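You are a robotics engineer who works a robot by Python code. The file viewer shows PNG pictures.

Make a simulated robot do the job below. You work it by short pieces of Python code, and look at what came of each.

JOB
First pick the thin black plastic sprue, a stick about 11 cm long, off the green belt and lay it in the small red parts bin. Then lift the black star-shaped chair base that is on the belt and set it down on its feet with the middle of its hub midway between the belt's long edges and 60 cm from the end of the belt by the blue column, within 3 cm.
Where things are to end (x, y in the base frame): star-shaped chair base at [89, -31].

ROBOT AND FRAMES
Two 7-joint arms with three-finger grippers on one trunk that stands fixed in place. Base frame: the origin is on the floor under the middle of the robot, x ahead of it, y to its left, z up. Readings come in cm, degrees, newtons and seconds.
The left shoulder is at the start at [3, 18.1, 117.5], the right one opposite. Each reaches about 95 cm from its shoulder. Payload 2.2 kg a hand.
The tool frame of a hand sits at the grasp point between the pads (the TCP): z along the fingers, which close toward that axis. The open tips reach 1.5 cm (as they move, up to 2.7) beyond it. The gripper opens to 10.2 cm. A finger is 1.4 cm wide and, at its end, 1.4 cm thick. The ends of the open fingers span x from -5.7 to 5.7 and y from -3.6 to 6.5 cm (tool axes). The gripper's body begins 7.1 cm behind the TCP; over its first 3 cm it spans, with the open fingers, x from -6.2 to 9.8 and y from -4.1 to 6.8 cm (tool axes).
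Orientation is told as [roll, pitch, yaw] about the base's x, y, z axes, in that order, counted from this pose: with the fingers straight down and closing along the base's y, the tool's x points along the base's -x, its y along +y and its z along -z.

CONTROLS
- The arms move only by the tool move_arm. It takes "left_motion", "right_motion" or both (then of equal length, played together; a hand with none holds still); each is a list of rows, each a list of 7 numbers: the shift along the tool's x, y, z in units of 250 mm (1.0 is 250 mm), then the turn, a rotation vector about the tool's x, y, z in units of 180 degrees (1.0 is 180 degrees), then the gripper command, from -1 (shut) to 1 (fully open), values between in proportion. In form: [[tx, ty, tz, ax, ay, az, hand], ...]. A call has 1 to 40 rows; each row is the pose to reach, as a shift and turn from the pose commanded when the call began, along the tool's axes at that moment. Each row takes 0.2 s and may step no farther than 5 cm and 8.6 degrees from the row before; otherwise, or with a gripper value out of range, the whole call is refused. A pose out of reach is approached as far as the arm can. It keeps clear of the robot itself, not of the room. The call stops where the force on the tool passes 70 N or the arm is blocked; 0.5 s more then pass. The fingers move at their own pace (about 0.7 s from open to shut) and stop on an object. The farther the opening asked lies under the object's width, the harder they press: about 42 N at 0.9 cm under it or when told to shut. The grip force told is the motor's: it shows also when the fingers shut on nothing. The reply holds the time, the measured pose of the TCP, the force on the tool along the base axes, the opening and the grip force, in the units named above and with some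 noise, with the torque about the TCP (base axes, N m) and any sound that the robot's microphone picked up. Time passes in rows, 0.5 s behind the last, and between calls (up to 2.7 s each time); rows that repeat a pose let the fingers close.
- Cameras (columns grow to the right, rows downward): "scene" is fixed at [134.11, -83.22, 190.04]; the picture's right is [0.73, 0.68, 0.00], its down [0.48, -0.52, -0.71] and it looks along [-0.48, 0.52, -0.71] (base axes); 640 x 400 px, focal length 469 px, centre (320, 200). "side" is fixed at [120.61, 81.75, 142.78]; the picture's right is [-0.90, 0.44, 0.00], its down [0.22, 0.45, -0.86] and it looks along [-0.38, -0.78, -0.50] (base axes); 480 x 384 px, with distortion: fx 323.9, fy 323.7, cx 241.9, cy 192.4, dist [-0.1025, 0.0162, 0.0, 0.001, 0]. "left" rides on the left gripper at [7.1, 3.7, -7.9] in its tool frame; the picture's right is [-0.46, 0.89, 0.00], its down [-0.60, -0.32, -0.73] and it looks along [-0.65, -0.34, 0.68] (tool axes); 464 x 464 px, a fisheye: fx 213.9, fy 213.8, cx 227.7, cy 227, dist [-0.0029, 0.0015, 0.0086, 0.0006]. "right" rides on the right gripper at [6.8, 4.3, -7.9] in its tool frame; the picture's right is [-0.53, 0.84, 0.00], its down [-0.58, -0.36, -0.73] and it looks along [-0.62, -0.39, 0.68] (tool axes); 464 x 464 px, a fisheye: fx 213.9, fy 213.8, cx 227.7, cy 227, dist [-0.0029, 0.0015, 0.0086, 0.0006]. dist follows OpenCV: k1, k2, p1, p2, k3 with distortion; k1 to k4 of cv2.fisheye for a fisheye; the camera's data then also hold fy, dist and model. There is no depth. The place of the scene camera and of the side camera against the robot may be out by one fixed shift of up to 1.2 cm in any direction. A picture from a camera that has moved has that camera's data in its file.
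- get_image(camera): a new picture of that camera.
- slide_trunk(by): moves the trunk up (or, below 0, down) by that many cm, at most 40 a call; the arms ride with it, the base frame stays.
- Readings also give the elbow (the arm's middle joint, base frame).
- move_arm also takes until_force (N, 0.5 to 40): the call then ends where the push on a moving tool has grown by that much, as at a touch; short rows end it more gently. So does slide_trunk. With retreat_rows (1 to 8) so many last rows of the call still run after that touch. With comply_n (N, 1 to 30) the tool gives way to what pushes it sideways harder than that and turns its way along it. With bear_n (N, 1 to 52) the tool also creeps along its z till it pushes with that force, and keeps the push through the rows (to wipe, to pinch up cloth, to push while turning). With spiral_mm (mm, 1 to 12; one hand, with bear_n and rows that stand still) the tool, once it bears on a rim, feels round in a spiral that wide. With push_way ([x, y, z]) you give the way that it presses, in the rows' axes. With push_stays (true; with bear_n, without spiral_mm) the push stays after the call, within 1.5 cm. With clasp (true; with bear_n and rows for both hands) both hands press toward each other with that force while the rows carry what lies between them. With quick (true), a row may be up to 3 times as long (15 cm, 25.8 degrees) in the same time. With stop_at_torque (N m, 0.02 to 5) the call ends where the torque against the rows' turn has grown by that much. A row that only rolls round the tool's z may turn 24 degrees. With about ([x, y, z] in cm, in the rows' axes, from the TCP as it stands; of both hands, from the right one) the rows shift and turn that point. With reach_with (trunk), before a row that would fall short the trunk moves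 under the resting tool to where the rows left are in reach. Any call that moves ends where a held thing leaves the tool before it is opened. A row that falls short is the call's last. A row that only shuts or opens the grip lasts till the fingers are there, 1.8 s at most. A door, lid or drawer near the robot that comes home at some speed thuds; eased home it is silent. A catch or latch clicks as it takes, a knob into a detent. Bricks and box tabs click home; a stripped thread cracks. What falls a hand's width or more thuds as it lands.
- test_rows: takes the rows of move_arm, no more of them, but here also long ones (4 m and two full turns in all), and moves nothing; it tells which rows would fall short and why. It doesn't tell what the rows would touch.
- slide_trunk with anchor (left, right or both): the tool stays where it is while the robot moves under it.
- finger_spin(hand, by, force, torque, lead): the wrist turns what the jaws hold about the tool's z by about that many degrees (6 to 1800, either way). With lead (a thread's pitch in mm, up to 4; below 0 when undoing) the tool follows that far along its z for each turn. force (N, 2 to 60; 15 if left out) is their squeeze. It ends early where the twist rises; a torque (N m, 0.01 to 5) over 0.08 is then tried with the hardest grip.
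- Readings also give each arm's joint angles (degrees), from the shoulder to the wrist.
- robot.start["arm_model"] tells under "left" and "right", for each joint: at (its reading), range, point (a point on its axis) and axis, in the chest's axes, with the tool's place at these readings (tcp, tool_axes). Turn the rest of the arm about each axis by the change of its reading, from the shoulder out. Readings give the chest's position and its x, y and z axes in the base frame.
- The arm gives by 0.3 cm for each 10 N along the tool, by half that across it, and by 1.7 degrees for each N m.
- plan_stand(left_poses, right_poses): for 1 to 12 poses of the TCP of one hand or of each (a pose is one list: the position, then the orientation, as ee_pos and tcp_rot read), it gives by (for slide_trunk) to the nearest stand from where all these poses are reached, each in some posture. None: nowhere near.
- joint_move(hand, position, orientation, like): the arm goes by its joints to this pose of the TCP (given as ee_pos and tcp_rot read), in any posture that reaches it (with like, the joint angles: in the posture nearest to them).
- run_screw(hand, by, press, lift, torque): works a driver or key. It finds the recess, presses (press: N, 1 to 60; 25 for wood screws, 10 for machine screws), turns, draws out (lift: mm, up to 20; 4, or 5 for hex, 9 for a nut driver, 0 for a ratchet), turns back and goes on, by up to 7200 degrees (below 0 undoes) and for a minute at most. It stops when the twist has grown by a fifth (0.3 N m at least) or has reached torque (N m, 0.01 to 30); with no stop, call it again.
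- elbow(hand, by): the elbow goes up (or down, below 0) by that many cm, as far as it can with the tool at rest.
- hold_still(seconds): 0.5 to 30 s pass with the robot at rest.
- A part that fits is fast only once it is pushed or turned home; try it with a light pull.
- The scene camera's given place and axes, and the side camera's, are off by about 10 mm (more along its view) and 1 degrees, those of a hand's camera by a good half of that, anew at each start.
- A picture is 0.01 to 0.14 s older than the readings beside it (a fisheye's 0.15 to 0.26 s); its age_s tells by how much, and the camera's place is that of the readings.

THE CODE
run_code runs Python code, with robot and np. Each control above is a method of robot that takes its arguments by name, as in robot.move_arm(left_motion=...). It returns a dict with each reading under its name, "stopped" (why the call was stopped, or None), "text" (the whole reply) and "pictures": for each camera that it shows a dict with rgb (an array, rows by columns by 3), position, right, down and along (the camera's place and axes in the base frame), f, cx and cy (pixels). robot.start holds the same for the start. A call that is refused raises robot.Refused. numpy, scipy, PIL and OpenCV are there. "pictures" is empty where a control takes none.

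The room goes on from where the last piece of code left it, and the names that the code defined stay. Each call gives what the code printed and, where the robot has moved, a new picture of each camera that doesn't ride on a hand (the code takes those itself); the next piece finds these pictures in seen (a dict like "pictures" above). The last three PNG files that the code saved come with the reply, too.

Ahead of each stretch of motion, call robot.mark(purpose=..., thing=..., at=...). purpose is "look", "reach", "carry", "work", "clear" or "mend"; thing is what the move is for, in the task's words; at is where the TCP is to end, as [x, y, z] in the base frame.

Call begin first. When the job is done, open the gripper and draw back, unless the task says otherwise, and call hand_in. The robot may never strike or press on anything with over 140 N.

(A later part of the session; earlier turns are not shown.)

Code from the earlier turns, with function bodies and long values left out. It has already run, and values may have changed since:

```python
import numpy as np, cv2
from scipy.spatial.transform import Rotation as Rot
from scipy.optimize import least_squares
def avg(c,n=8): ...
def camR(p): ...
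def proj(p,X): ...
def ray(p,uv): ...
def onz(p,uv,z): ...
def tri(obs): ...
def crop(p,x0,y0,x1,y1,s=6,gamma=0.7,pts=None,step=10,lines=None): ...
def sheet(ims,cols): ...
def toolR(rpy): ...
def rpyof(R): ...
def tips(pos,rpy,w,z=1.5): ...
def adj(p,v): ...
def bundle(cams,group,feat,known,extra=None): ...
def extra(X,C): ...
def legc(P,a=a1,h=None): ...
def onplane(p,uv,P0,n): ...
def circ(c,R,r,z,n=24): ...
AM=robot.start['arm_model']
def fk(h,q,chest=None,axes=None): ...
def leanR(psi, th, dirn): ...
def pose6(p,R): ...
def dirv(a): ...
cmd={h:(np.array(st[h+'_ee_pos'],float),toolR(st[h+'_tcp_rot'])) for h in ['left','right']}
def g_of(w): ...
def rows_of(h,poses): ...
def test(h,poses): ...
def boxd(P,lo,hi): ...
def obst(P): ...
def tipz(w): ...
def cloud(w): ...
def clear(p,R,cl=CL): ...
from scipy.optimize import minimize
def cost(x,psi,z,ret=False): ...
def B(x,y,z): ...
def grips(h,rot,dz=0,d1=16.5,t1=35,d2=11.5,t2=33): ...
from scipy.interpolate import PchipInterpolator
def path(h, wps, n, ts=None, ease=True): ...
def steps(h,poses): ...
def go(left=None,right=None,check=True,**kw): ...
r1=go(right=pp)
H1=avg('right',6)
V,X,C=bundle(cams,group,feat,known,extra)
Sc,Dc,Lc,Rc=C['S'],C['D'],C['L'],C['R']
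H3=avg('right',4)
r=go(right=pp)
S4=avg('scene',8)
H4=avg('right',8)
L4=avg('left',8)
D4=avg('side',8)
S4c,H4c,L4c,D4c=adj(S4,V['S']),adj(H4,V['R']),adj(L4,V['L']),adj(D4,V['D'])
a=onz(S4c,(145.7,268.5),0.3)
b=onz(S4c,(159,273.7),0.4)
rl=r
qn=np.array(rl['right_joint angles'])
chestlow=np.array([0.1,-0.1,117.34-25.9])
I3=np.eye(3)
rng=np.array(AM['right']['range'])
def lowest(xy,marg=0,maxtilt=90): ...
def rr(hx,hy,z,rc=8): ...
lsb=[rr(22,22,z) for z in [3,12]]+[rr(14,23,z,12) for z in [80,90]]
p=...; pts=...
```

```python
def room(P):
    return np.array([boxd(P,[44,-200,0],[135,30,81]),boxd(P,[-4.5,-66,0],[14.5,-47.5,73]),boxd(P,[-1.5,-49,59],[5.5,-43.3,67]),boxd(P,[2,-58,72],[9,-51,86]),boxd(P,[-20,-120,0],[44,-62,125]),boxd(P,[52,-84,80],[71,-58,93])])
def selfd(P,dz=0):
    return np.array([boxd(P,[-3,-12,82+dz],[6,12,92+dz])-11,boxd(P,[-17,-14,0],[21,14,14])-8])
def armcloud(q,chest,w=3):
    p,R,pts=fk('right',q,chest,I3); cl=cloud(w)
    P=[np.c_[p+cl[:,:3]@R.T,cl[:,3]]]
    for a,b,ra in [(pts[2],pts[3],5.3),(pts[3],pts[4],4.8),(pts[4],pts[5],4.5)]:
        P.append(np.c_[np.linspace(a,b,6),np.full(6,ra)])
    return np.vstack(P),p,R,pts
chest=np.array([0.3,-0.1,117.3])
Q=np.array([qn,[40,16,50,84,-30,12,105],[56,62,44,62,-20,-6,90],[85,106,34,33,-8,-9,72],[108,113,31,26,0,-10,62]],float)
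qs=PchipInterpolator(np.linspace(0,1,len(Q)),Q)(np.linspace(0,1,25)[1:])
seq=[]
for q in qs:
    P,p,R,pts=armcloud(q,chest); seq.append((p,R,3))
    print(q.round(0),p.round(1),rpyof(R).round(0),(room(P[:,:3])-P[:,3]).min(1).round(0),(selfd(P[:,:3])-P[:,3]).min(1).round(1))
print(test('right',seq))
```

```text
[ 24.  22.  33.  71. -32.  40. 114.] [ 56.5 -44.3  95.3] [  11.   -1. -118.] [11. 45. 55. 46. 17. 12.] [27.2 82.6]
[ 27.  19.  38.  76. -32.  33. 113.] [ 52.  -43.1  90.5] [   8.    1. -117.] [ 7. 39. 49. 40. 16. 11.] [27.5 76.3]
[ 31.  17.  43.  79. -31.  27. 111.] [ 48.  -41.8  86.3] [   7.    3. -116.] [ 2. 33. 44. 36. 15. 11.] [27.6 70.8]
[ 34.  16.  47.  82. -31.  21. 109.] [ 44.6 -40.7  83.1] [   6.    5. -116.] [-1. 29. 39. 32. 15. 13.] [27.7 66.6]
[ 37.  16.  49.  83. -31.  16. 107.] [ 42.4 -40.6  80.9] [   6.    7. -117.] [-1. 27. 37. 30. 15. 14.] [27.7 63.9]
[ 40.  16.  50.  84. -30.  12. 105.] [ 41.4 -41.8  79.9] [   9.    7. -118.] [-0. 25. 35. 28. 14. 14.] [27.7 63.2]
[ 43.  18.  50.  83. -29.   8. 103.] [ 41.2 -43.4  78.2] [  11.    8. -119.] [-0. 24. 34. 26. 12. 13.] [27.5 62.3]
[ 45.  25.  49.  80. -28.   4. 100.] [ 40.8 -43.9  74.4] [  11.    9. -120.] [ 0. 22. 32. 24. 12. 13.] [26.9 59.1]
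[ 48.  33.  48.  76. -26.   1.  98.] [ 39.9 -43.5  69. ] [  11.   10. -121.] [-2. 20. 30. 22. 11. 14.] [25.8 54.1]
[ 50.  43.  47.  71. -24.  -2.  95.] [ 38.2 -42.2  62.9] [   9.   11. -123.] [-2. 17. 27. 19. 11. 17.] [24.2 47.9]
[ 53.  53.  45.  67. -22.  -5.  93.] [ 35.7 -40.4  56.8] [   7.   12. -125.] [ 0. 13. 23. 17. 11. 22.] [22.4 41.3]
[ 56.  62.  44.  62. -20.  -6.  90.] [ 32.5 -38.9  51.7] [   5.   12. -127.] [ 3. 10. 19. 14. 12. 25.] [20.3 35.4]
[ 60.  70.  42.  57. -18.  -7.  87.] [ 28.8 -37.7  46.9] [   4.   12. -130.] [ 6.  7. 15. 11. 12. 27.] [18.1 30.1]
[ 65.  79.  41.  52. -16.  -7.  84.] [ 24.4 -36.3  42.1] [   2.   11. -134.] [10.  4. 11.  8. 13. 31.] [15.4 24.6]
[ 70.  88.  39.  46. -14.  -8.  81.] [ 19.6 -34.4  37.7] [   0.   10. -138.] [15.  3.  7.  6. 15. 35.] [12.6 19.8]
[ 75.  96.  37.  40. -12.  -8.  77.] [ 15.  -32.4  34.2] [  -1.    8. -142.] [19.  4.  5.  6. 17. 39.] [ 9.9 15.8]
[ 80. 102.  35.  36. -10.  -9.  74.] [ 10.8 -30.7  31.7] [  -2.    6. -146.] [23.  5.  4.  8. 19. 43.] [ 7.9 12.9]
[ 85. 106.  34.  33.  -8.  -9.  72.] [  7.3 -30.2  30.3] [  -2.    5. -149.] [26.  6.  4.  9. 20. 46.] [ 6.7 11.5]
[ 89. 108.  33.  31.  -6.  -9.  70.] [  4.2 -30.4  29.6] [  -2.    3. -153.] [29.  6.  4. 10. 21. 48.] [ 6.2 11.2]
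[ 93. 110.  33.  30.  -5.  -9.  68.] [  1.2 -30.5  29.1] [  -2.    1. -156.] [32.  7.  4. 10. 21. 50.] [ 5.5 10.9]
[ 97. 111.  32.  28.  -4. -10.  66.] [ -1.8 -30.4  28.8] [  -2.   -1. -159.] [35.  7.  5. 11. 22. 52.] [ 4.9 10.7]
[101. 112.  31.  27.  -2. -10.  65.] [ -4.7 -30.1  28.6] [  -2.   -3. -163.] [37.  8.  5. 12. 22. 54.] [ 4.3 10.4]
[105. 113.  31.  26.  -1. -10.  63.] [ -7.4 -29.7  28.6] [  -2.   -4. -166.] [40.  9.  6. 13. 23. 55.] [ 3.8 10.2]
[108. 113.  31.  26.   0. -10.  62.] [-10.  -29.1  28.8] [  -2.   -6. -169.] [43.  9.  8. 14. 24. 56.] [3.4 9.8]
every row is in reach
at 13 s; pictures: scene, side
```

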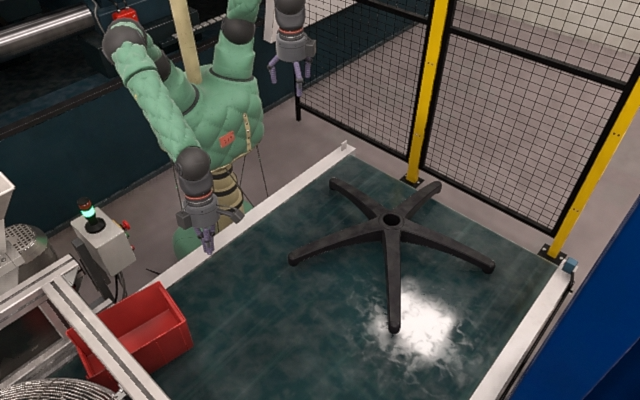

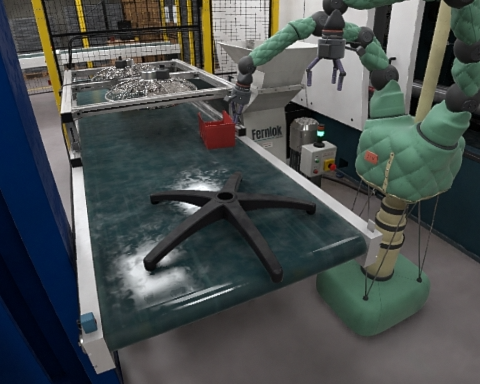

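```python
CL3=cloud(3)
def armcloud(q,chest,cl=CL3):
    p,R,pts=fk('right',q,chest,I3)
    P=[np.c_[p+cl[:,:3]@R.T,cl[:,3]]]
    for a,b,ra in [(pts[2],pts[3],5.3),(pts[3],pts[4],4.8),(pts[4],pts[5],4.5)]:
        P.append(np.c_[np.linspace(a,b,6),np.full(6,ra)])
    return np.vstack(P),p,R,pts
from scipy.special import comb
qe=np.array([108,112,30,26,-15,-10,72.])
def bez(Qc,t):
    n=len(Qc)-1; return sum(comb(n,i)*(t**i*(1-t)**(n-i))[:,None]*Qc[i] for i in range(n+1))
def mk(x):
    Qc=np.linspace(qn,qe,6); Qc[1:5,[0,1,2,3,5]]=x.reshape(4,5); return Qc
x0=np.array([[38,5,45,90,40],[52,15,55,90,15],[62,80,45,60,0],[75,110,34,30,-8]],float).ravel()
def resid(x):
    out=[]
    for q in bez(mk(x),np.linspace(0,1,26)[1:-1]):
        P,p,R,pts=armcloud(q,chest)
        c=(room(P[:,:3])-P[:,3]).min(1); s=(selfd(P[:,:3])-P[:,3]).min(1)
        out+=list(np.maximum(0,np.array([7,8,8,8,8,6])-c))+list(np.maximum(0,6-s))+[0.1*max(0,q[2]-65),0.3*max(0,q[1]-112),0.03*(q[2]-0.6*q[3]-5)]
    return np.r_[out,0.03*(x-x0)]
s=least_squares(resid,x0,diff_step=None,max_nfev=40); Qc=mk(s.x); print(Qc.round(0))
tt=np.linspace(0,1,300); qq=bez(Qc,tt); PP=np.array([fk('right',q,chest,I3)[0] for q in qq]); sl=np.r_[0,np.cumsum(np.linalg.norm(np.diff(PP,axis=0),axis=1))]; print(sl[-1])
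n=38; t=np.arange(1,n+1)/n; ss=t-0.5*np.sin(2*np.pi*t)/(2*np.pi)
qs=bez(Qc,np.interp(ss*sl[-1],sl,tt)); seq=[]
for i,q in enumerate(qs):
    P,p,R,pts=armcloud(q,chest); seq.append((p,R,3.4))
    if i%2: print(q.round(0),p.round(1),rpyof(R).round(0),(room(P[:,:3])-P[:,3]).min(1).round(0),(selfd(P[:,:3])-P[:,3]).min(1).round(1))
print(steps('right',seq),test('right',seq))
```

```text
[[ 21.  26.  26.  65. -32.  47. 116.]
 [ 52. -12.  61.  91. -29.  49. 107.]
 [ 59.   8.  65.  98. -25.  22.  98.]
 [ 52.  71.  41.  64. -22.   3.  89.]
 [ 69. 103.  51.  69. -18.  -7.  81.]
 [108. 112.  30.  26. -15. -10.  72.]]
125.96425146540929
[ 23.  24.  29.  67. -32.  47. 115.] [ 58.1 -46.1  99.1] [  10.   -3. -120.] [15. 48. 58. 47. 16. 11.] [27.1 87. ]
[ 25.  21.  32.  69. -31.  47. 114.] [ 54.8 -47.1  97.7] [   8.   -4. -121.] [14. 44. 55. 44. 15.  9.] [27.3 84.8]
[ 28.  18.  35.  71. -31.  47. 113.] [ 50.9 -47.9  95.9] [   4.   -4. -122.] [12. 40. 50. 40. 12.  8.] [27.6 82.2]
[ 32.  14.  38.  74. -31.  46. 112.] [ 46.1 -48.3  93.6] [   0.   -5. -123.] [10. 34. 45. 35.  9.  8.] [27.9 78.9]
[ 36.  11.  43.  78. -30.  45. 110.] [ 40.5 -48.   90.6] [  -4.   -4. -125.] [ 7. 28. 39. 29.  8. 10.] [28.1 74.6]
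[ 41.  10.  47.  81. -29.  42. 108.] [ 34.4 -46.5  86.6] [ -10.   -3. -126.] [ 8. 21. 31. 23.  9. 14.] [28.2 69.3]
[ 47.  11.  52.  84. -28.  37. 105.] [ 28.7 -43.5  81.3] [ -15.    0. -126.] [ 8. 13. 24. 18. 10. 19.] [25.1 62.6]
[ 51.  19.  54.  84. -26.  29. 101.] [ 24.3 -39.1  74.4] [ -19.    5. -127.] [ 7. 10. 17. 16. 11. 22.] [20.  54.5]
[ 55.  33.  53.  82. -24.  21.  96.] [ 21.5 -34.1  66.6] [ -21.   10. -128.] [10.  9. 15. 15. 11. 26.] [16.1 45.3]
[ 59.  49.  51.  77. -23.  13.  92.] [ 18.8 -28.5  58.8] [ -23.   14. -130.] [13.  9. 14. 12. 11. 29.] [13.8 36. ]
[ 63.  65.  49.  71. -21.   6.  89.] [ 15.6 -22.4  51.9] [ -24.   17. -133.] [17.  9. 12. 10. 12. 31.] [11.1 27.6]
[ 69.  80.  46.  64. -20.   1.  85.] [ 12.  -16.5  45.8] [ -24.   19. -137.] [21.  9. 11.  8. 15. 36.] [ 7.9 20.6]
[ 78.  95.  43.  55. -18.  -4.  80.] [  8.1 -12.4  39.7] [ -22.   17. -144.] [25.  9.  9.  8. 18. 42.] [ 5.9 14.3]
[ 90. 104.  38.  45. -17.  -8.  77.] [  4.3 -14.8  34.1] [ -17.   12. -152.] [29.  9.  8. 10. 21. 48.] [6.3 8.9]
[ 96. 108.  36.  38. -16.  -9.  75.] [  0.9 -19.4  31.3] [ -12.    7. -156.] [33.  9.  8. 12. 22. 52.] [5.5 7.3]
[100. 110.  34.  34. -16.  -9.  74.] [ -2.2 -23.4  29.9] [  -8.    4. -159.] [35.  9.  7. 12. 23. 53.] [4.9 7.3]
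[104. 111.  32.  31. -15. -10.  73.] [ -5.  -26.8  29.3] [  -4.    1. -161.] [38.  9.  7. 13. 23. 55.] [4.5 8.6]
[106. 112.  31.  28. -15. -10.  72.] [ -7.4 -29.6  29. ] [  -2.   -2. -163.] [40.  8.  6. 13. 23. 55.] [ 4.2 10.3]
[108. 112.  30.  26. -15. -10.  72.] [ -9.8 -32.   29. ] [   0.   -4. -164.] [42.  8.  7. 14. 22. 56.] [ 4.1 12.2]
(np.float64(4.96), np.float64(6.22)) every row is in reach
at 13 s; pictures: scene, side
```

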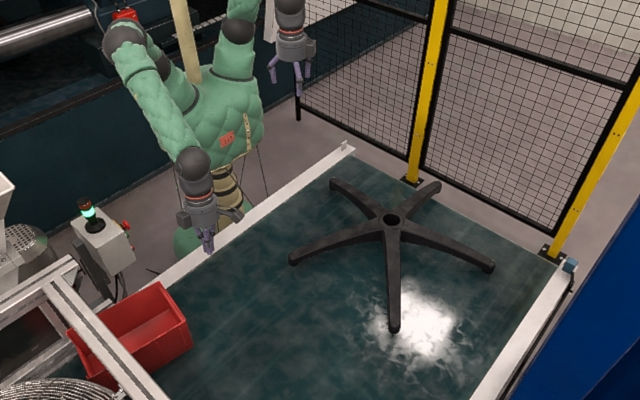

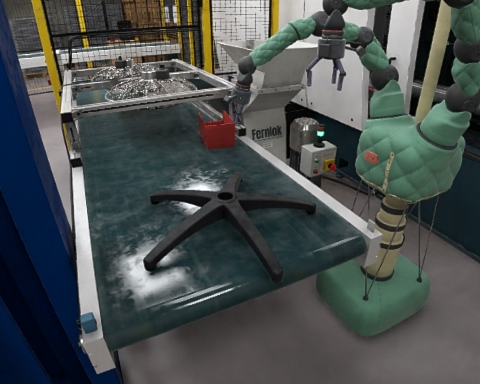

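```python
def selfd(P,dz=0):
    return np.array([boxd(P,[-3,-12,82+dz],[6,12,92+dz])-11,boxd(P,[-17,-14,0],[21,14,14])-8,boxd(P,[-17,-16,20],[21,16,78+dz])])
def resid(x):
    out=[]
    for q in bez(mk(x),np.linspace(0,1,30)[1:-1]):
        P,p,R,pts=armcloud(q,chest)
        c=(room(P[:,:3])-P[:,3]).min(1); s=(selfd(P[:,:3])-P[:,3]).min(1)
        out+=list(np.maximum(0,np.array([6.5,6.5,6.5,7,7,6])-c))+list(np.maximum(0,np.array([4.5,6,7])-s))+[0.1*max(0,q[2]-65),0.3*max(0,q[1]-112),0.05*(q[2]-0.55*q[3]-10),0.3*max(0,26-q[3])]
    return np.r_[out,0.03*(x-x0)]
s=least_squares(resid,x0,max_nfev=40); Qc=mk(s.x); print(Qc.round(0))
tt=np.linspace(0,1,300); qq=bez(Qc,tt); PP=np.array([fk('right',q,chest,I3)[0] for q in qq]); sl=np.r_[0,np.cumsum(np.linalg.norm(np.diff(PP,axis=0),axis=1))]; print(sl[-1])
n=40; t=np.arange(1,n+1)/n; ss=t-0.5*np.sin(2*np.pi*t)/(2*np.pi)
qs=bez(Qc,np.interp(ss*sl[-1],sl,tt)); seq=[]
for i,q in enumerate(qs):
    P,p,R,pts=armcloud(q,chest); seq.append((p,R,3.4))
    if i%2: print(i,q.round(0),p.round(1),rpyof(R).round(0),(room(P[:,:3])-P[:,3]).min(1).round(0),(selfd(P[:,:3])-P[:,3]).min(1).round(1))
print(steps('right',seq),test('right',seq))
for z in [30,29.5,29,28.6,28.2]:
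    print(z,test('right',seq[1::2]+[(np.array([-14,-31.8,30]),leanR(-162,7,10),3.4),(np.array([-18,-31.7,z]),leanR(-162,10,10),3.4)]))
```

```text
[[ 21.  26.  26.  65. -32.  47. 116.]
 [ 52. -15.  72.  89. -29.  53. 107.]
 [ 55.   9.  65. 103. -25.  21.  98.]
 [ 49.  74.  38.  64. -22.  -8.  89.]
 [ 68. 120.  37.  36. -18. -35.  81.]
 [108. 112.  30.  26. -15. -10.  72.]]
119.25445699356676
1 [ 22.  24.  29.  66. -32.  47. 115.] [ 58.4 -45.7  99. ] [  10.   -3. -120.] [15. 48. 59. 47. 17. 11.] [27.  86.9 49.7]
3 [ 24.  21.  32.  68. -31.  47. 114.] [ 55.5 -46.3  97.5] [   8.   -4. -121.] [14. 45. 55. 45. 16. 10.] [27.3 84.7 47.3]
5 [ 27.  19.  35.  70. -31.  48. 114.] [ 52.1 -46.8  95.8] [   4.   -4. -121.] [12. 41. 51. 41. 14.  9.] [27.5 82.1 44.5]
7 [ 29.  16.  39.  72. -31.  47. 113.] [ 47.9 -46.9  93.8] [   1.   -5. -122.] [10. 36. 47. 37. 11.  9.] [27.8 79.  41. ]
9 [ 33.  13.  43.  75. -30.  47. 112.] [ 43.1 -46.5  91.2] [  -4.   -5. -123.] [ 7. 30. 41. 32. 10. 10.] [28.  75.2 36.9]
11 [ 37.  10.  48.  78. -30.  45. 110.] [ 37.6 -45.4  88.1] [  -9.   -4. -123.] [ 6. 24. 35. 26. 10. 12.] [28.2 70.8 32. ]
13 [ 41.   9.  53.  81. -29.  42. 108.] [ 31.9 -43.1  84.2] [ -14.   -2. -124.] [ 9. 17. 28. 21. 12. 16.] [26.7 65.5 26.5]
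15 [ 46.  12.  56.  84. -27.  35. 104.] [ 27.  -39.6  78.8] [ -18.    2. -124.] [ 7. 12. 21. 18. 13. 21.] [21.1 58.9 21.1]
17 [ 50.  23.  56.  83. -26.  24. 100.] [ 24.9 -36.   71.4] [ -18.    8. -125.] [ 7. 12. 18. 17. 12. 23.] [18.2 50.7 17.1]
19 [ 54.  39.  53.  78. -24.  13.  95.] [ 25.  -33.6  62.8] [ -14.   12. -126.] [ 8. 11. 18. 16. 12. 26.] [18.1 41.9 14.8]
21 [ 57.  56.  49.  70. -23.   2.  92.] [ 25.  -31.7  54.1] [ -10.   14. -128.] [ 9.  9. 17. 13. 12. 27.] [17.3 33.1 13. ]
23 [ 62.  73.  44.  61. -21.  -6.  88.] [ 23.4 -29.7  45.9] [  -5.   15. -130.] [11.  7. 13. 10. 14. 30.] [15.1 24.6 10.8]
25 [ 67.  88.  40.  52. -20. -13.  85.] [ 20.1 -27.8  38.9] [  -1.   14. -134.] [15.  7. 10.  8. 16. 35.] [12.4 17.2  8.6]
27 [ 75. 100.  37.  43. -19. -17.  81.] [ 15.2 -26.6  33.6] [   2.   11. -139.] [20.  7.  7.  9. 19. 41.] [ 8.3 12.   7.2]
29 [ 84. 108.  35.  36. -17. -18.  78.] [  9.6 -26.7  30.5] [   3.    7. -146.] [25.  8.  6. 11. 22. 46.] [5.9 9.5 6.8]
31 [ 91. 111.  33.  32. -17. -17.  76.] [  4.4 -27.8  29.1] [   3.    4. -151.] [30.  9.  6. 12. 23. 50.] [4.8 9.  7.1]
33 [ 97. 112.  32.  30. -16. -16.  75.] [ -0.  -29.   28.6] [   2.    1. -156.] [33.  9.  6. 12. 23. 52.] [4.3 9.5 8. ]
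35 [101. 113.  31.  28. -16. -14.  73.] [ -3.7 -30.2  28.5] [   1.   -1. -159.] [37.  8.  6. 13. 23. 54.] [ 4.1 10.4  9. ]
37 [105. 112.  31.  27. -15. -12.  73.] [ -6.9 -31.1  28.7] [   1.   -3. -162.] [40.  8.  6. 13. 23. 55.] [ 4.  11.3 10. ]
39 [108. 112.  30.  26. -15. -10.  72.] [ -9.8 -32.   29. ] [   0.   -4. -164.] [42.  8.  7. 14. 22. 56.] [ 4.1 12.2 10.9]
(np.float64(4.47), np.float64(3.78)) every row is in reach
30 every row is in reach
29.5 every row is in reach
29 every row is in reach
28.6 every row is in reach
28.2 right hand would fall short: row 22 (row 22: joint 2 at its end (1 is at the shoulder); short by 0.7 cm and 0.0 degrees; the last pose is in reach with the trunk moved by -5.0 cm; with reach_with the robot looks for a place from which the rows are in reach)
at 13 s; pictures: scene, side
```

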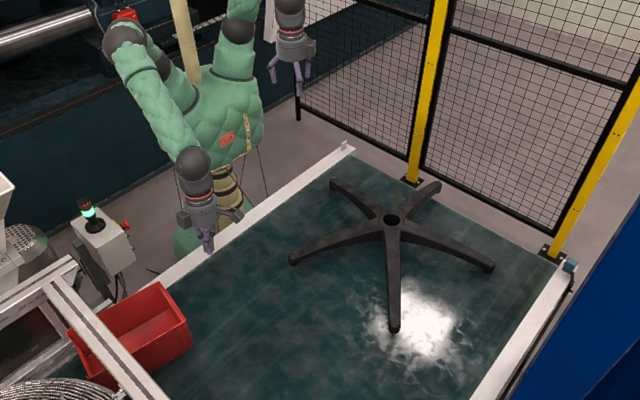

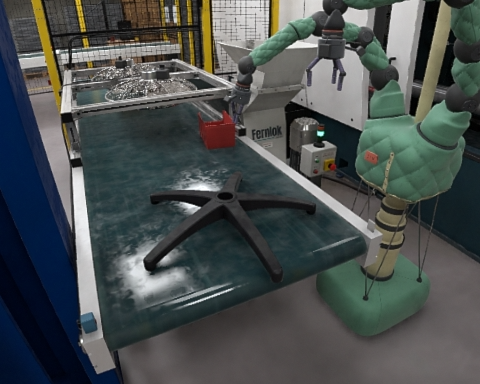

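```python
for uv in [(253,50),(318,47),(322,47)]: print(tri([(Sc,(14.5,187)),(Dc,uv)]))
print([onz(Dc,(253,50),z).round(0) for z in [110,115,120]])
def ik(p,R,q0,q3=None,chest=chest):
    def f(q):
        pp,RR,_=fk('right',q,chest,I3)
        return np.r_[pp-p,20*Rot.from_matrix(RR@R.T).as_rotvec(),0.001*(q-q0),0 if q3 is None else 0.03*(q[2]-q3)]
    return least_squares(f,np.clip(q0,rng[:,0]+.01,rng[:,1]-.01),bounds=(rng[:,0],rng[:,1])).x
for i in range(5,40,3):
    q=ik(seq[i][0],seq[i][1],qs[i],25); P,p,R,pts=armcloud(q,chest)
    print(i,q.round(0),pts[3].round(0),(room(P[:,:3])-P[:,3]).min(1).round(0))
```

```text
(array([ 38.56, -72.55, 123.73]), [array([0.1, 0.1]), array([ 0., -0.])])
(array([ 10.27, -66.77, 116.29]), [array([-11.3, -40. ]), array([-13.3,  16.1])])
(array([  8.52, -66.33, 115.8 ]), [array([-11.5, -42. ]), array([-14.2,  17. ])])
[array([ -19., -182.,  110.]), array([   2., -142.,  115.]), array([  23., -102.,  120.])]
5 [ 27.  23.  25.  77. -32.  46. 115.] [ 24. -37. 139.] [12. 41. 51. 41. 14.  9.]
8 [ 31.  22.  25.  85. -32.  44. 115.] [ 23. -39. 139.] [ 9. 33. 44. 34. 10. 10.]
11 [ 37.  22.  25.  94. -32.  41. 114.] [ 22. -40. 139.] [ 6. 24. 35. 26. 10. 12.]
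14 [ 44.  26.  25. 103. -33.  33. 112.] [ 21. -43. 136.] [ 8. 14. 24. 19. 12. 19.]
17 [ 50.  41.  25. 104. -36.  18. 110.] [ 23. -47. 127.] [ 7. 12. 18. 17. 10. 23.]
20 [ 55.  61.  25.  92. -70.   3. 140.] [ 23. -48. 114.] [ 8. 11. 17. 14.  9. 25.]
23 [ 62.  81.  25.  76. -13. -10.  79.] [ 20. -45. 101.] [11.  7. 13. 10. 11. 29.]
26 [ 71.  99.  25.  59. -16. -19.  79.] [ 13. -41.  91.] [17.  6.  8.  7. 16. 37.]
29 [ 84. 111.  25.  46. -15. -21.  76.] [  6. -36.  87.] [25.  7.  5.  9. 20. 45.]
32 [ 94. 114.  25.  38. -14. -19.  73.] [  1. -35.  86.] [32.  8.  6. 11. 22. 51.]
35 [101. 114.  25.  35. -14. -16.  71.] [ -2. -34.  86.] [37.  8.  5. 12. 22. 54.]
38 [107. 113.  25.  32. -13. -13.  70.] [ -5. -34.  86.] [41.  7.  6. 13. 22. 56.]
at 13 s; pictures: none, as the robot has not moved
```

```python
downseq=list(seq)
robot.mark(purpose='mend',thing='thin black plastic sprue',at=[-17.5,-31.8,3.2])
r=go(right=downseq[:23])
q=np.array(r['right_joint angles']); P,p,R,pts=armcloud(q,np.array(r['chest position'])); print((room(P[:,:3])-P[:,3]).min(1).round(1))
H5=avg('right',6); H5c=adj(H5,V['R'])
crop(H5c,0,0,464,400,3,step=20,pts=[a,b]).save('a.png')
```

```text
clock: 18.3
left_ee_pos: [49.48, -0.75, 122.31]
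left_tcp_rot: [0.0, 0.1, -0.1]
left_wrist_force: [0.0, -0.3, 0.2]
left_ft_torque: [-0.02, -0.01, 0.02]
left_width: 10.0
left_finger_force: 0.0
left_joint angles: [-30.4, 25.1, 5.4, 84.8, -17.8, 75.8, 36.4]
left_elbow: [21.07, 19.19, 150.31]
right_ee_pos: [24.49, -30.81, 49.87]
right_tcp_rot: [-7.0, 14.7, -128.7]
right_wrist_force: [0.3, -0.3, 0.2]
right_ft_torque: [-0.02, -0.01, 0.01]
right_width: 3.16
right_finger_force: 0.1
right_joint angles: [59.2, 63.7, 46.9, 66.2, -21.0, -2.6, 88.9]
right_elbow: [19.96, -44.16, 106.21]
right joints allow a turn about the tool's z of: [90.0, -360.0]
trunk travel left (down, up): [-25.9, 28.1]
chest position: [0.26, -0.14, 117.41]
chest axes: [[1.0, 0.0, -0.0025], [0.0, 1.0, 0.0015], [0.0025, -0.0015, 1.0]]
[ 9.7  8.4 14.7 11.8 12.6 28.2]
at 18 s; pictures: scene, side, a.png
```

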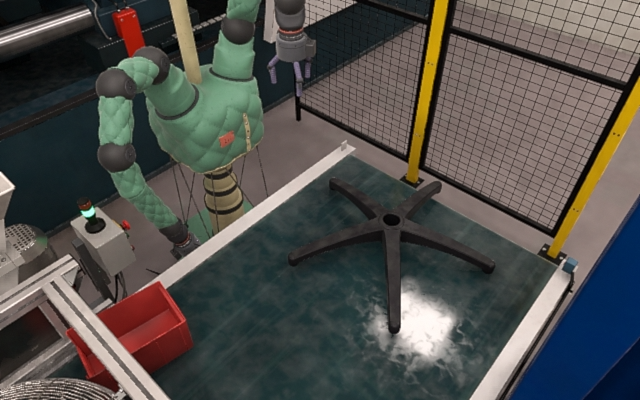

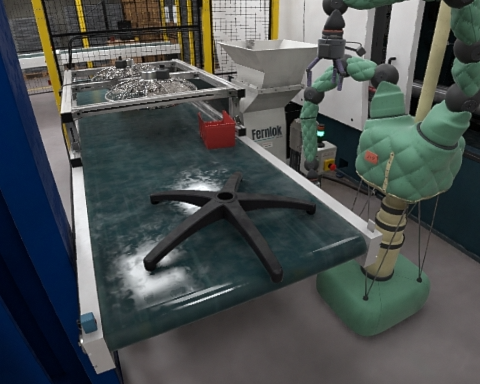

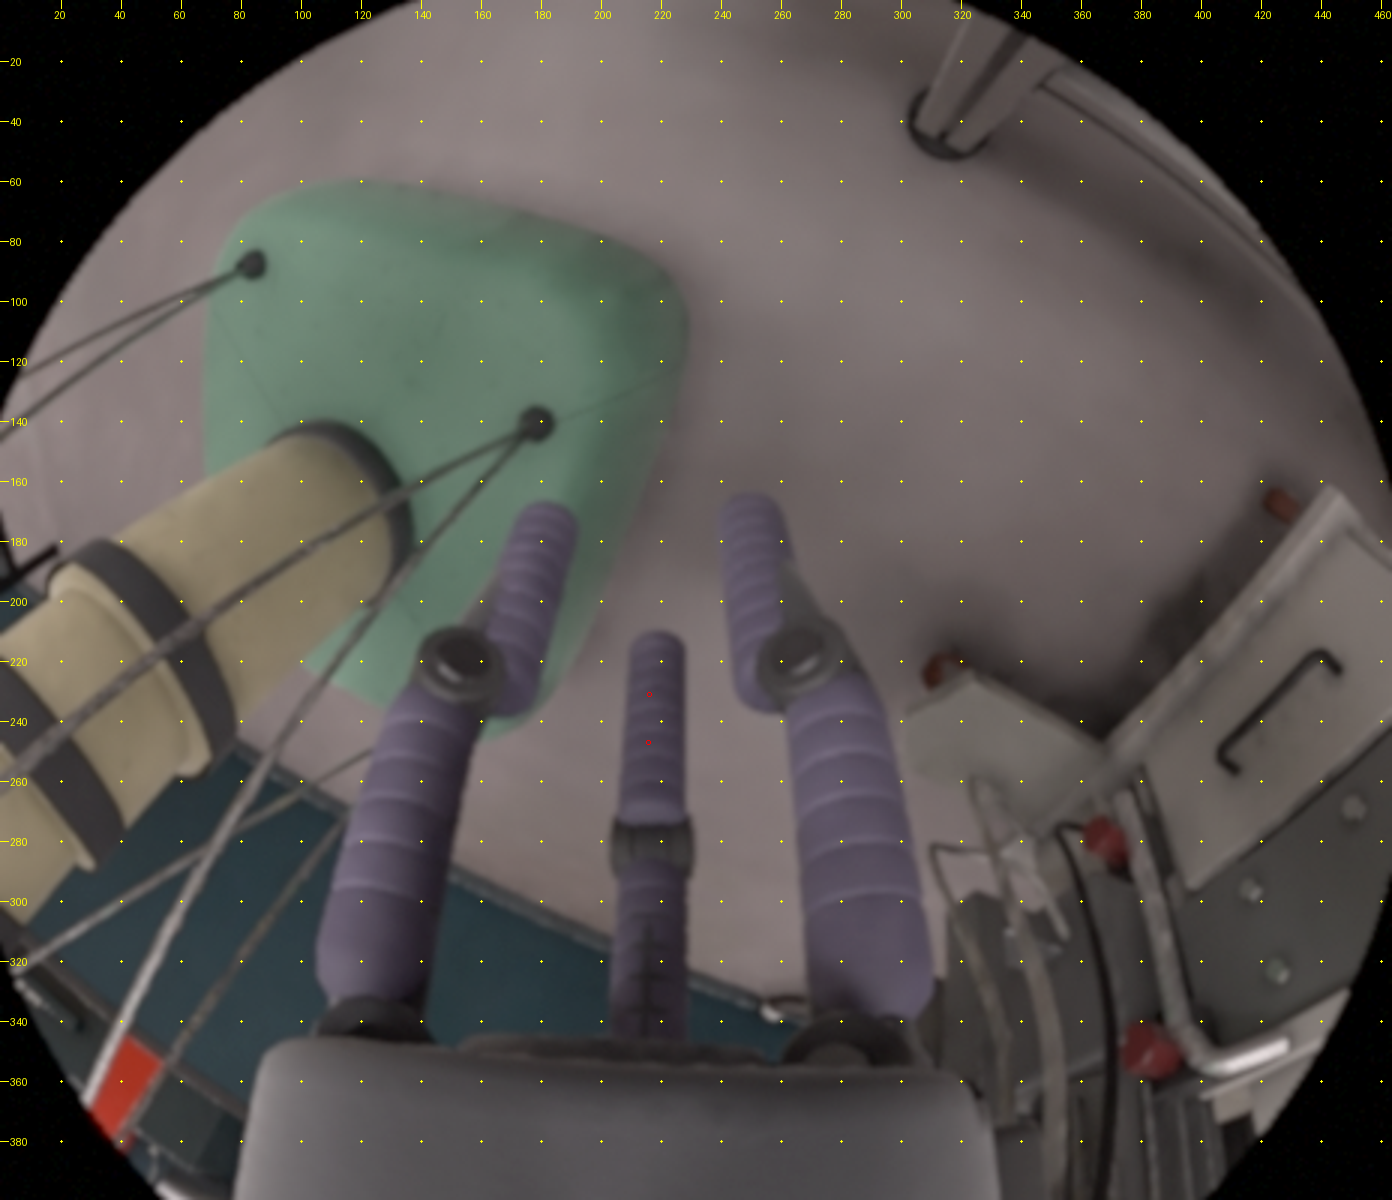

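```python
pp=downseq[23:37]+[(np.array([-8,-31.4,29.1]),leanR(-162,4,10),3.4),(np.array([-11,-31.8,29.5]),leanR(-162,5.5,10),3.4),(np.array([-13.7,-31.9,30.1]),leanR(-162,7,10),3.4),(np.array([-15.7,-31.9,30.5]),leanR(-162,8,10),3.4),(np.array([-17,-31.9,30.8]),leanR(-162,8.5,10),3.4)]
print(steps('right',pp))
r=go(right=pp)
q=np.array(r['right_joint angles']); P,p,R,pts=armcloud(q,np.array(r['chest position'])); print(p)
for dz in [0,-10,-20,-26]: print((room(P[:,:3]+[0,0,dz])-P[:,3]).min(1).round(1),(selfd(P[:,:3]+[0,0,dz],dz)-P[:,3]).min(1).round(1))
H6=avg('right',6); H6c=adj(H6,V['R'])
crop(H6c,0,0,464,400,3,step=20,pts=[a,b]).save('a.png')
crop(H6c,160,80,280,180,10,pts=[a,b]).save('b.png')
```

```text
(np.float64(4.25), np.float64(3.78))
clock: 23.3
left_ee_pos: [49.47, -0.74, 122.31]
left_tcp_rot: [0.0, 0.1, -0.1]
left_wrist_force: [-0.2, 1.0, -1.0]
left_ft_torque: [0.01, -0.02, 0.0]
left_width: 10.0
left_finger_force: 0.1
left_joint angles: [-30.3, 25.4, 5.3, 84.4, -17.7, 76.0, 36.3]
left_elbow: [20.73, 19.0, 150.4]
right_ee_pos: [-16.98, -32.14, 30.49]
right_tcp_rot: [-1.2, -8.2, -161.8]
right_wrist_force: [0.8, -0.3, 0.4]
right_ft_torque: [0.0, -0.01, 0.03]
right_width: 3.16
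right_finger_force: 0.0
right_joint angles: [115.9, 108.3, 37.4, 18.3, -15.5, -7.1, 63.1]
right_elbow: [-7.96, -31.4, 87.58]
right joints allow a turn about the tool's z of: [120.0, -320.0]
trunk travel left (down, up): [-25.9, 28.1]
chest position: [0.09, -0.12, 117.26]
chest axes: [[1.0, 0.0, -0.0011], [0.0, 1.0, 0.0011], [0.0011, -0.0011, 1.0]]
[-16.92084848 -32.11780437  30.65896395]
[47.2 10.8 10.4 16.8 23.5 59. ] [ 3.5 13.2 11. ]
[45.5 10.4  8.7 16.3 23.5 57.8] [ 3.5  8.4 11. ]
[43.9 10.4  8.4 15.8 23.5 57.7] [ 3.5  6.3 11. ]
[43.6 10.4  8.1 15.8 23.5 57.7] [ 3.5  5.8 11. ]
at 23 s; pictures: scene, side, a.png, b.png
```

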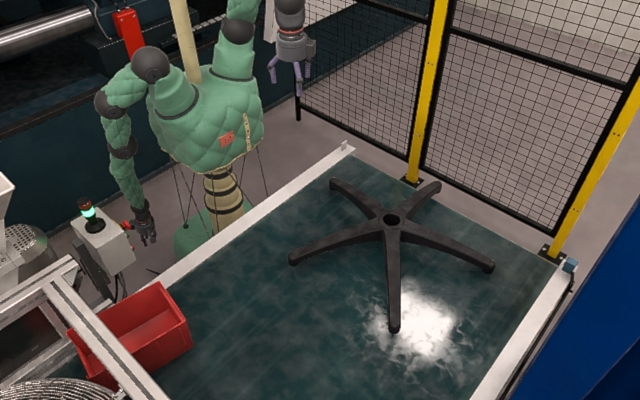

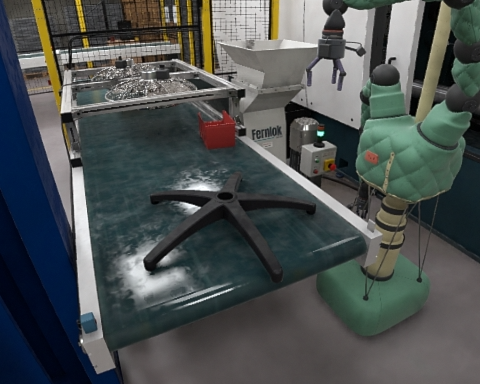

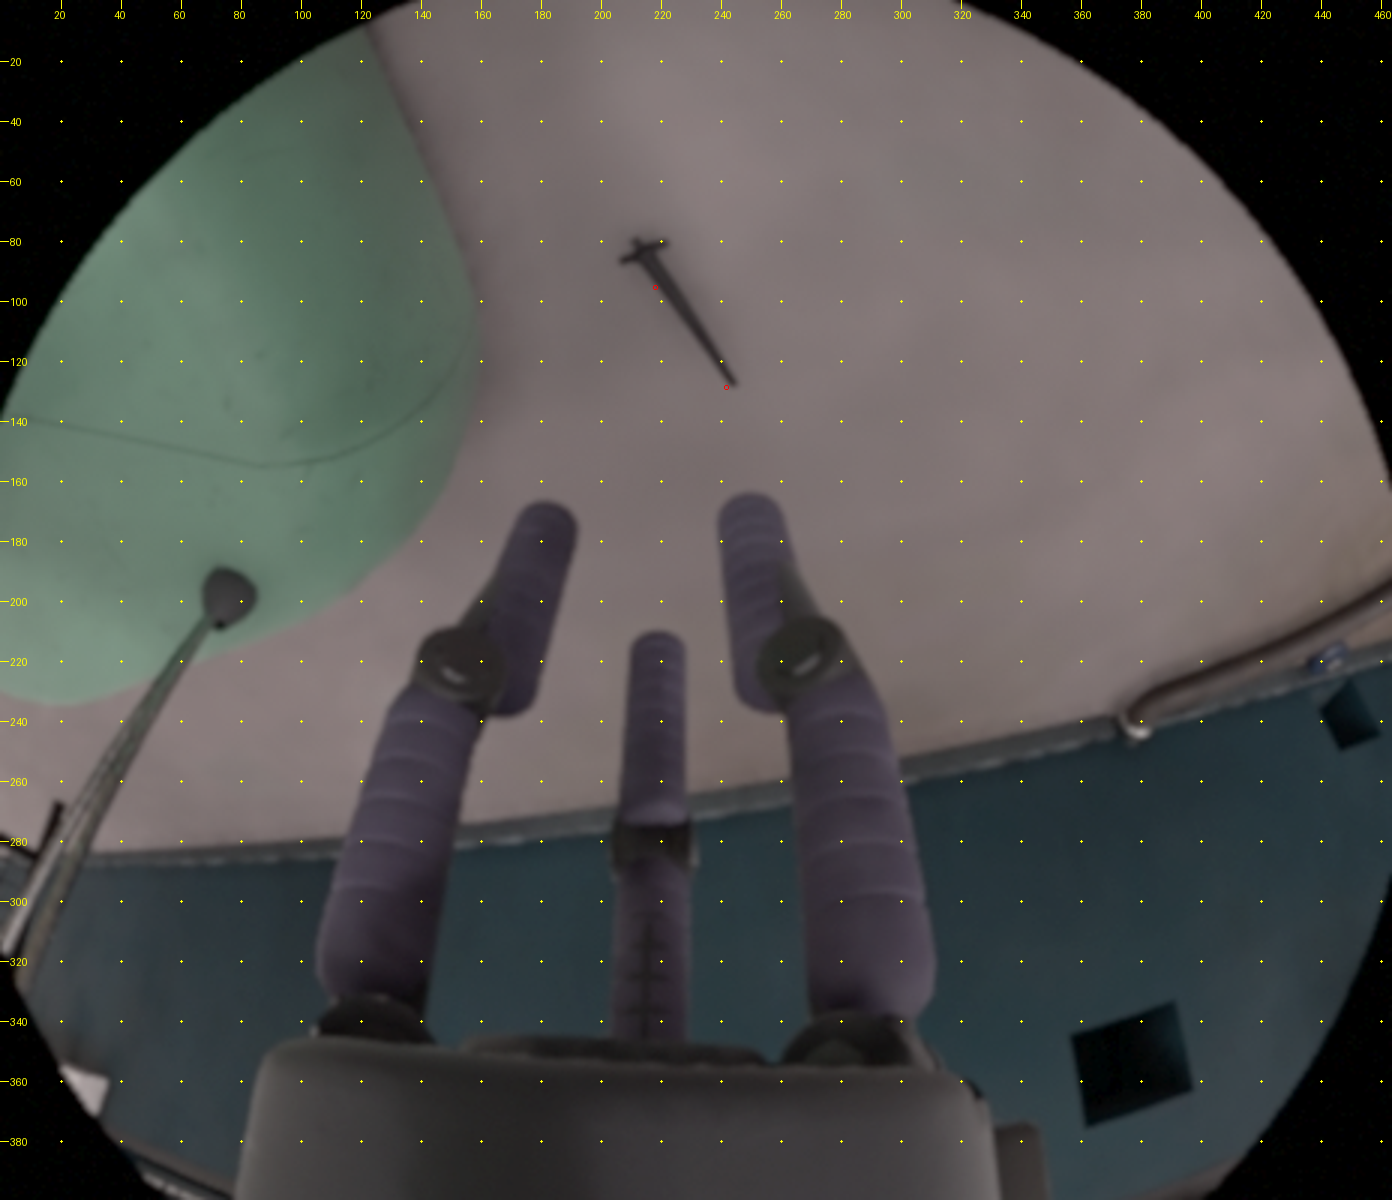

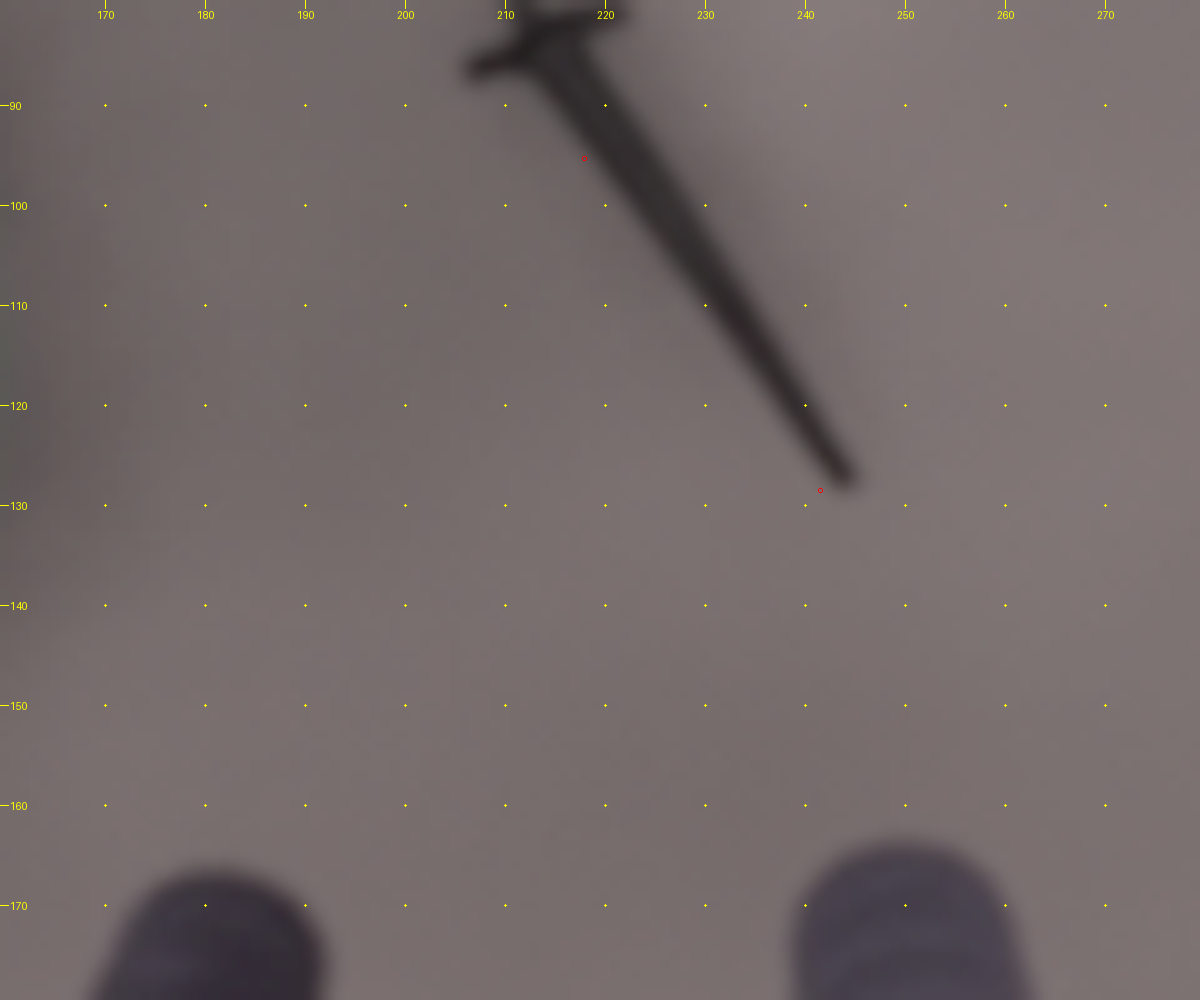

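```python
print(onz(H6c,(214,83.7),0.5),onz(H6c,(244.5,128),0.25))
r=robot.slide_trunk(by=-25.9,until_force=12); print(r['text'])
H7=avg('right',6); H7c=adj(H7,V['R'])
crop(H7c,120,100,340,290,6,pts=[onz(H6c,(214,83.7),0.5),onz(H6c,(244.5,128),0.25)]).save('a.png')
```

```text
[-18.56204849 -31.95419216   0.5       ] [-28.80533151 -35.16798114   0.25      ]
clock: 40.0
left_ee_pos: [49.49, -0.74, 96.37]
left_tcp_rot: [0.0, 0.1, -0.1]
left_wrist_force: [0.0, 0.1, 0.6]
left_ft_torque: [0.03, 0.01, -0.03]
left_width: 10.0
left_finger_force: 0.1
left_joint angles: [-30.3, 24.4, 7.5, 83.3, -17.8, 76.0, 36.2]
left_elbow: [21.07, 18.85, 124.38]
right_ee_pos: [-17.01, -32.13, 4.58]
right_tcp_rot: [-1.2, -8.1, -161.8]
right_wrist_force: [-0.3, 0.5, 0.2]
right_ft_torque: [-0.02, 0.02, -0.01]
right_width: 3.16
right_finger_force: 0.0
right_joint angles: [115.9, 109.2, 35.9, 18.9, -15.4, -7.1, 63.1]
right_elbow: [-7.97, -31.13, 61.6]
trunk travel left (down, up): [0.0, 54.0]
chest position: [0.15, -0.07, 91.49]
chest axes: [[1.0, 0.0, -0.0011], [0.0, 1.0, 0.0011], [0.0011, -0.0011, 1.0]]
at 40 s; pictures: scene, side, a.png
```

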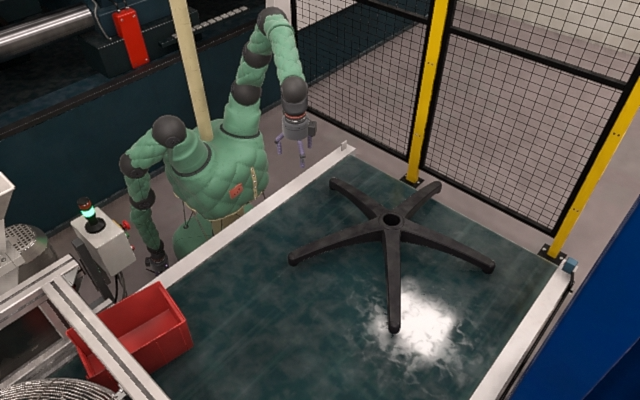

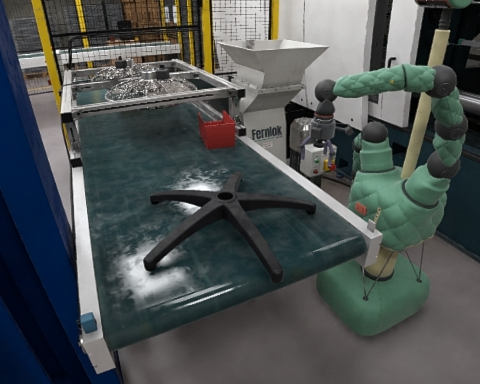

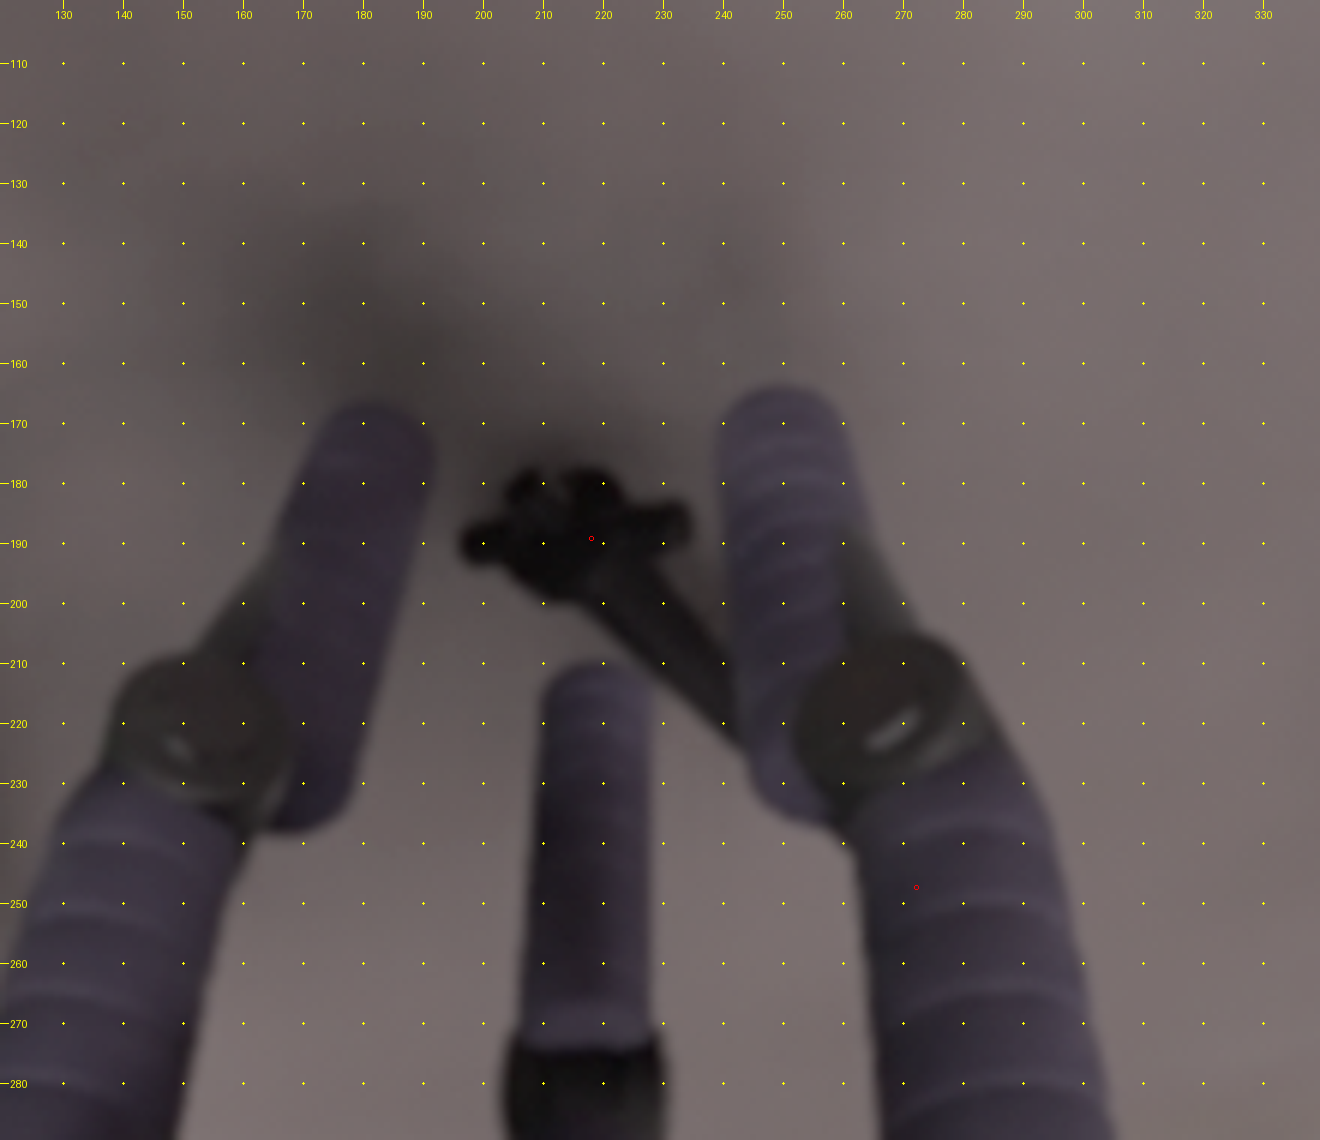

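```python
cmd['right']=(cmd['right'][0]-[0,0,25.9],cmd['right'][1]); cmd['left']=(cmd['left'][0]-[0,0,25.9],cmd['left'][1])
r7=r
ps=[robot.get_image(camera='right')['pictures']['right']['rgb'].astype(float) for _ in range(30)]
Hb=dict(H7c); m=np.mean(ps,0); Hb['rgb']=np.clip(m*4,0,255)
def bright(p,k):
    q=dict(p); q['rgb']=np.clip(p['rgb'].astype(float)*k,0,255); return q
sheet([crop(Hb,185,165,255,235,11),crop(bright(adj(H3,V['R']),2.5),120,170,190,240,11),crop(bright(adj(H1,V['R']),2.5),140,125,210,195,11),crop(bright(H6c,2.5),190,68,260,138,11)],2).save('a.png')
hd=onz(H7c,(215,188.5),0.9); print(hd,onz(H6c,(214,83.7),0.9),tri([(H7c,(215,188.5)),(H6c,(214,83.7))]))
print([onz(H7c,uv,z).round(2) for uv,z in [((197,190.5),.25),((234,186),.25),((240,216),.7)]])
for x,y in [(-18,-31.6),(-19,-31.9),(-20,-32.2),(-21,-32.5)]:
    print(x,test('right',[(np.array([x,y,4.5]),leanR(-162,11,10),3.4),(np.array([x,y,2.0]),leanR(-162,11,10),3.4)]))
```

```text
[-18.05744382 -31.86871067   0.9       ] [-18.45070907 -31.98165302   0.9       ] (array([-18.56, -31.84,   0.39]), [array([ 1.5, -0. ]), array([-0.6,  0. ])])
[array([-18.46, -30.41,   0.25]), array([-18.82, -33.07,   0.25]), array([-21.79, -32.89,   0.7 ])]
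-18 right hand would fall short: row 2 (row 2: joint 2 at its end (1 is at the shoulder); short by 1.0 cm and 0.0 degrees; no clear posture reaches the last pose from here; with reach_with the robot looks for a place from which the rows are in reach)
-19 right hand would fall short: row 2 (row 2: joint 2 at its end (1 is at the shoulder); short by 1.2 cm and 0.0 degrees; no clear posture reaches the last pose from here; with reach_with the robot looks for a place from which the rows are in reach)
-20 right hand would fall short: row 2 (row 2: joint 2 at its end (1 is at the shoulder); short by 1.4 cm and 0.0 degrees; no clear posture reaches the last pose from here; with reach_with the robot looks for a place from which the rows are in reach)
-21 right hand would fall short: row 2 (row 2: joint 2 at its end (1 is at the shoulder); short by 1.6 cm and 0.0 degrees; no clear posture reaches the last pose from here; with reach_with the robot looks for a place from which the rows are in reach)
at 40 s; pictures: scene, side, a.png
```

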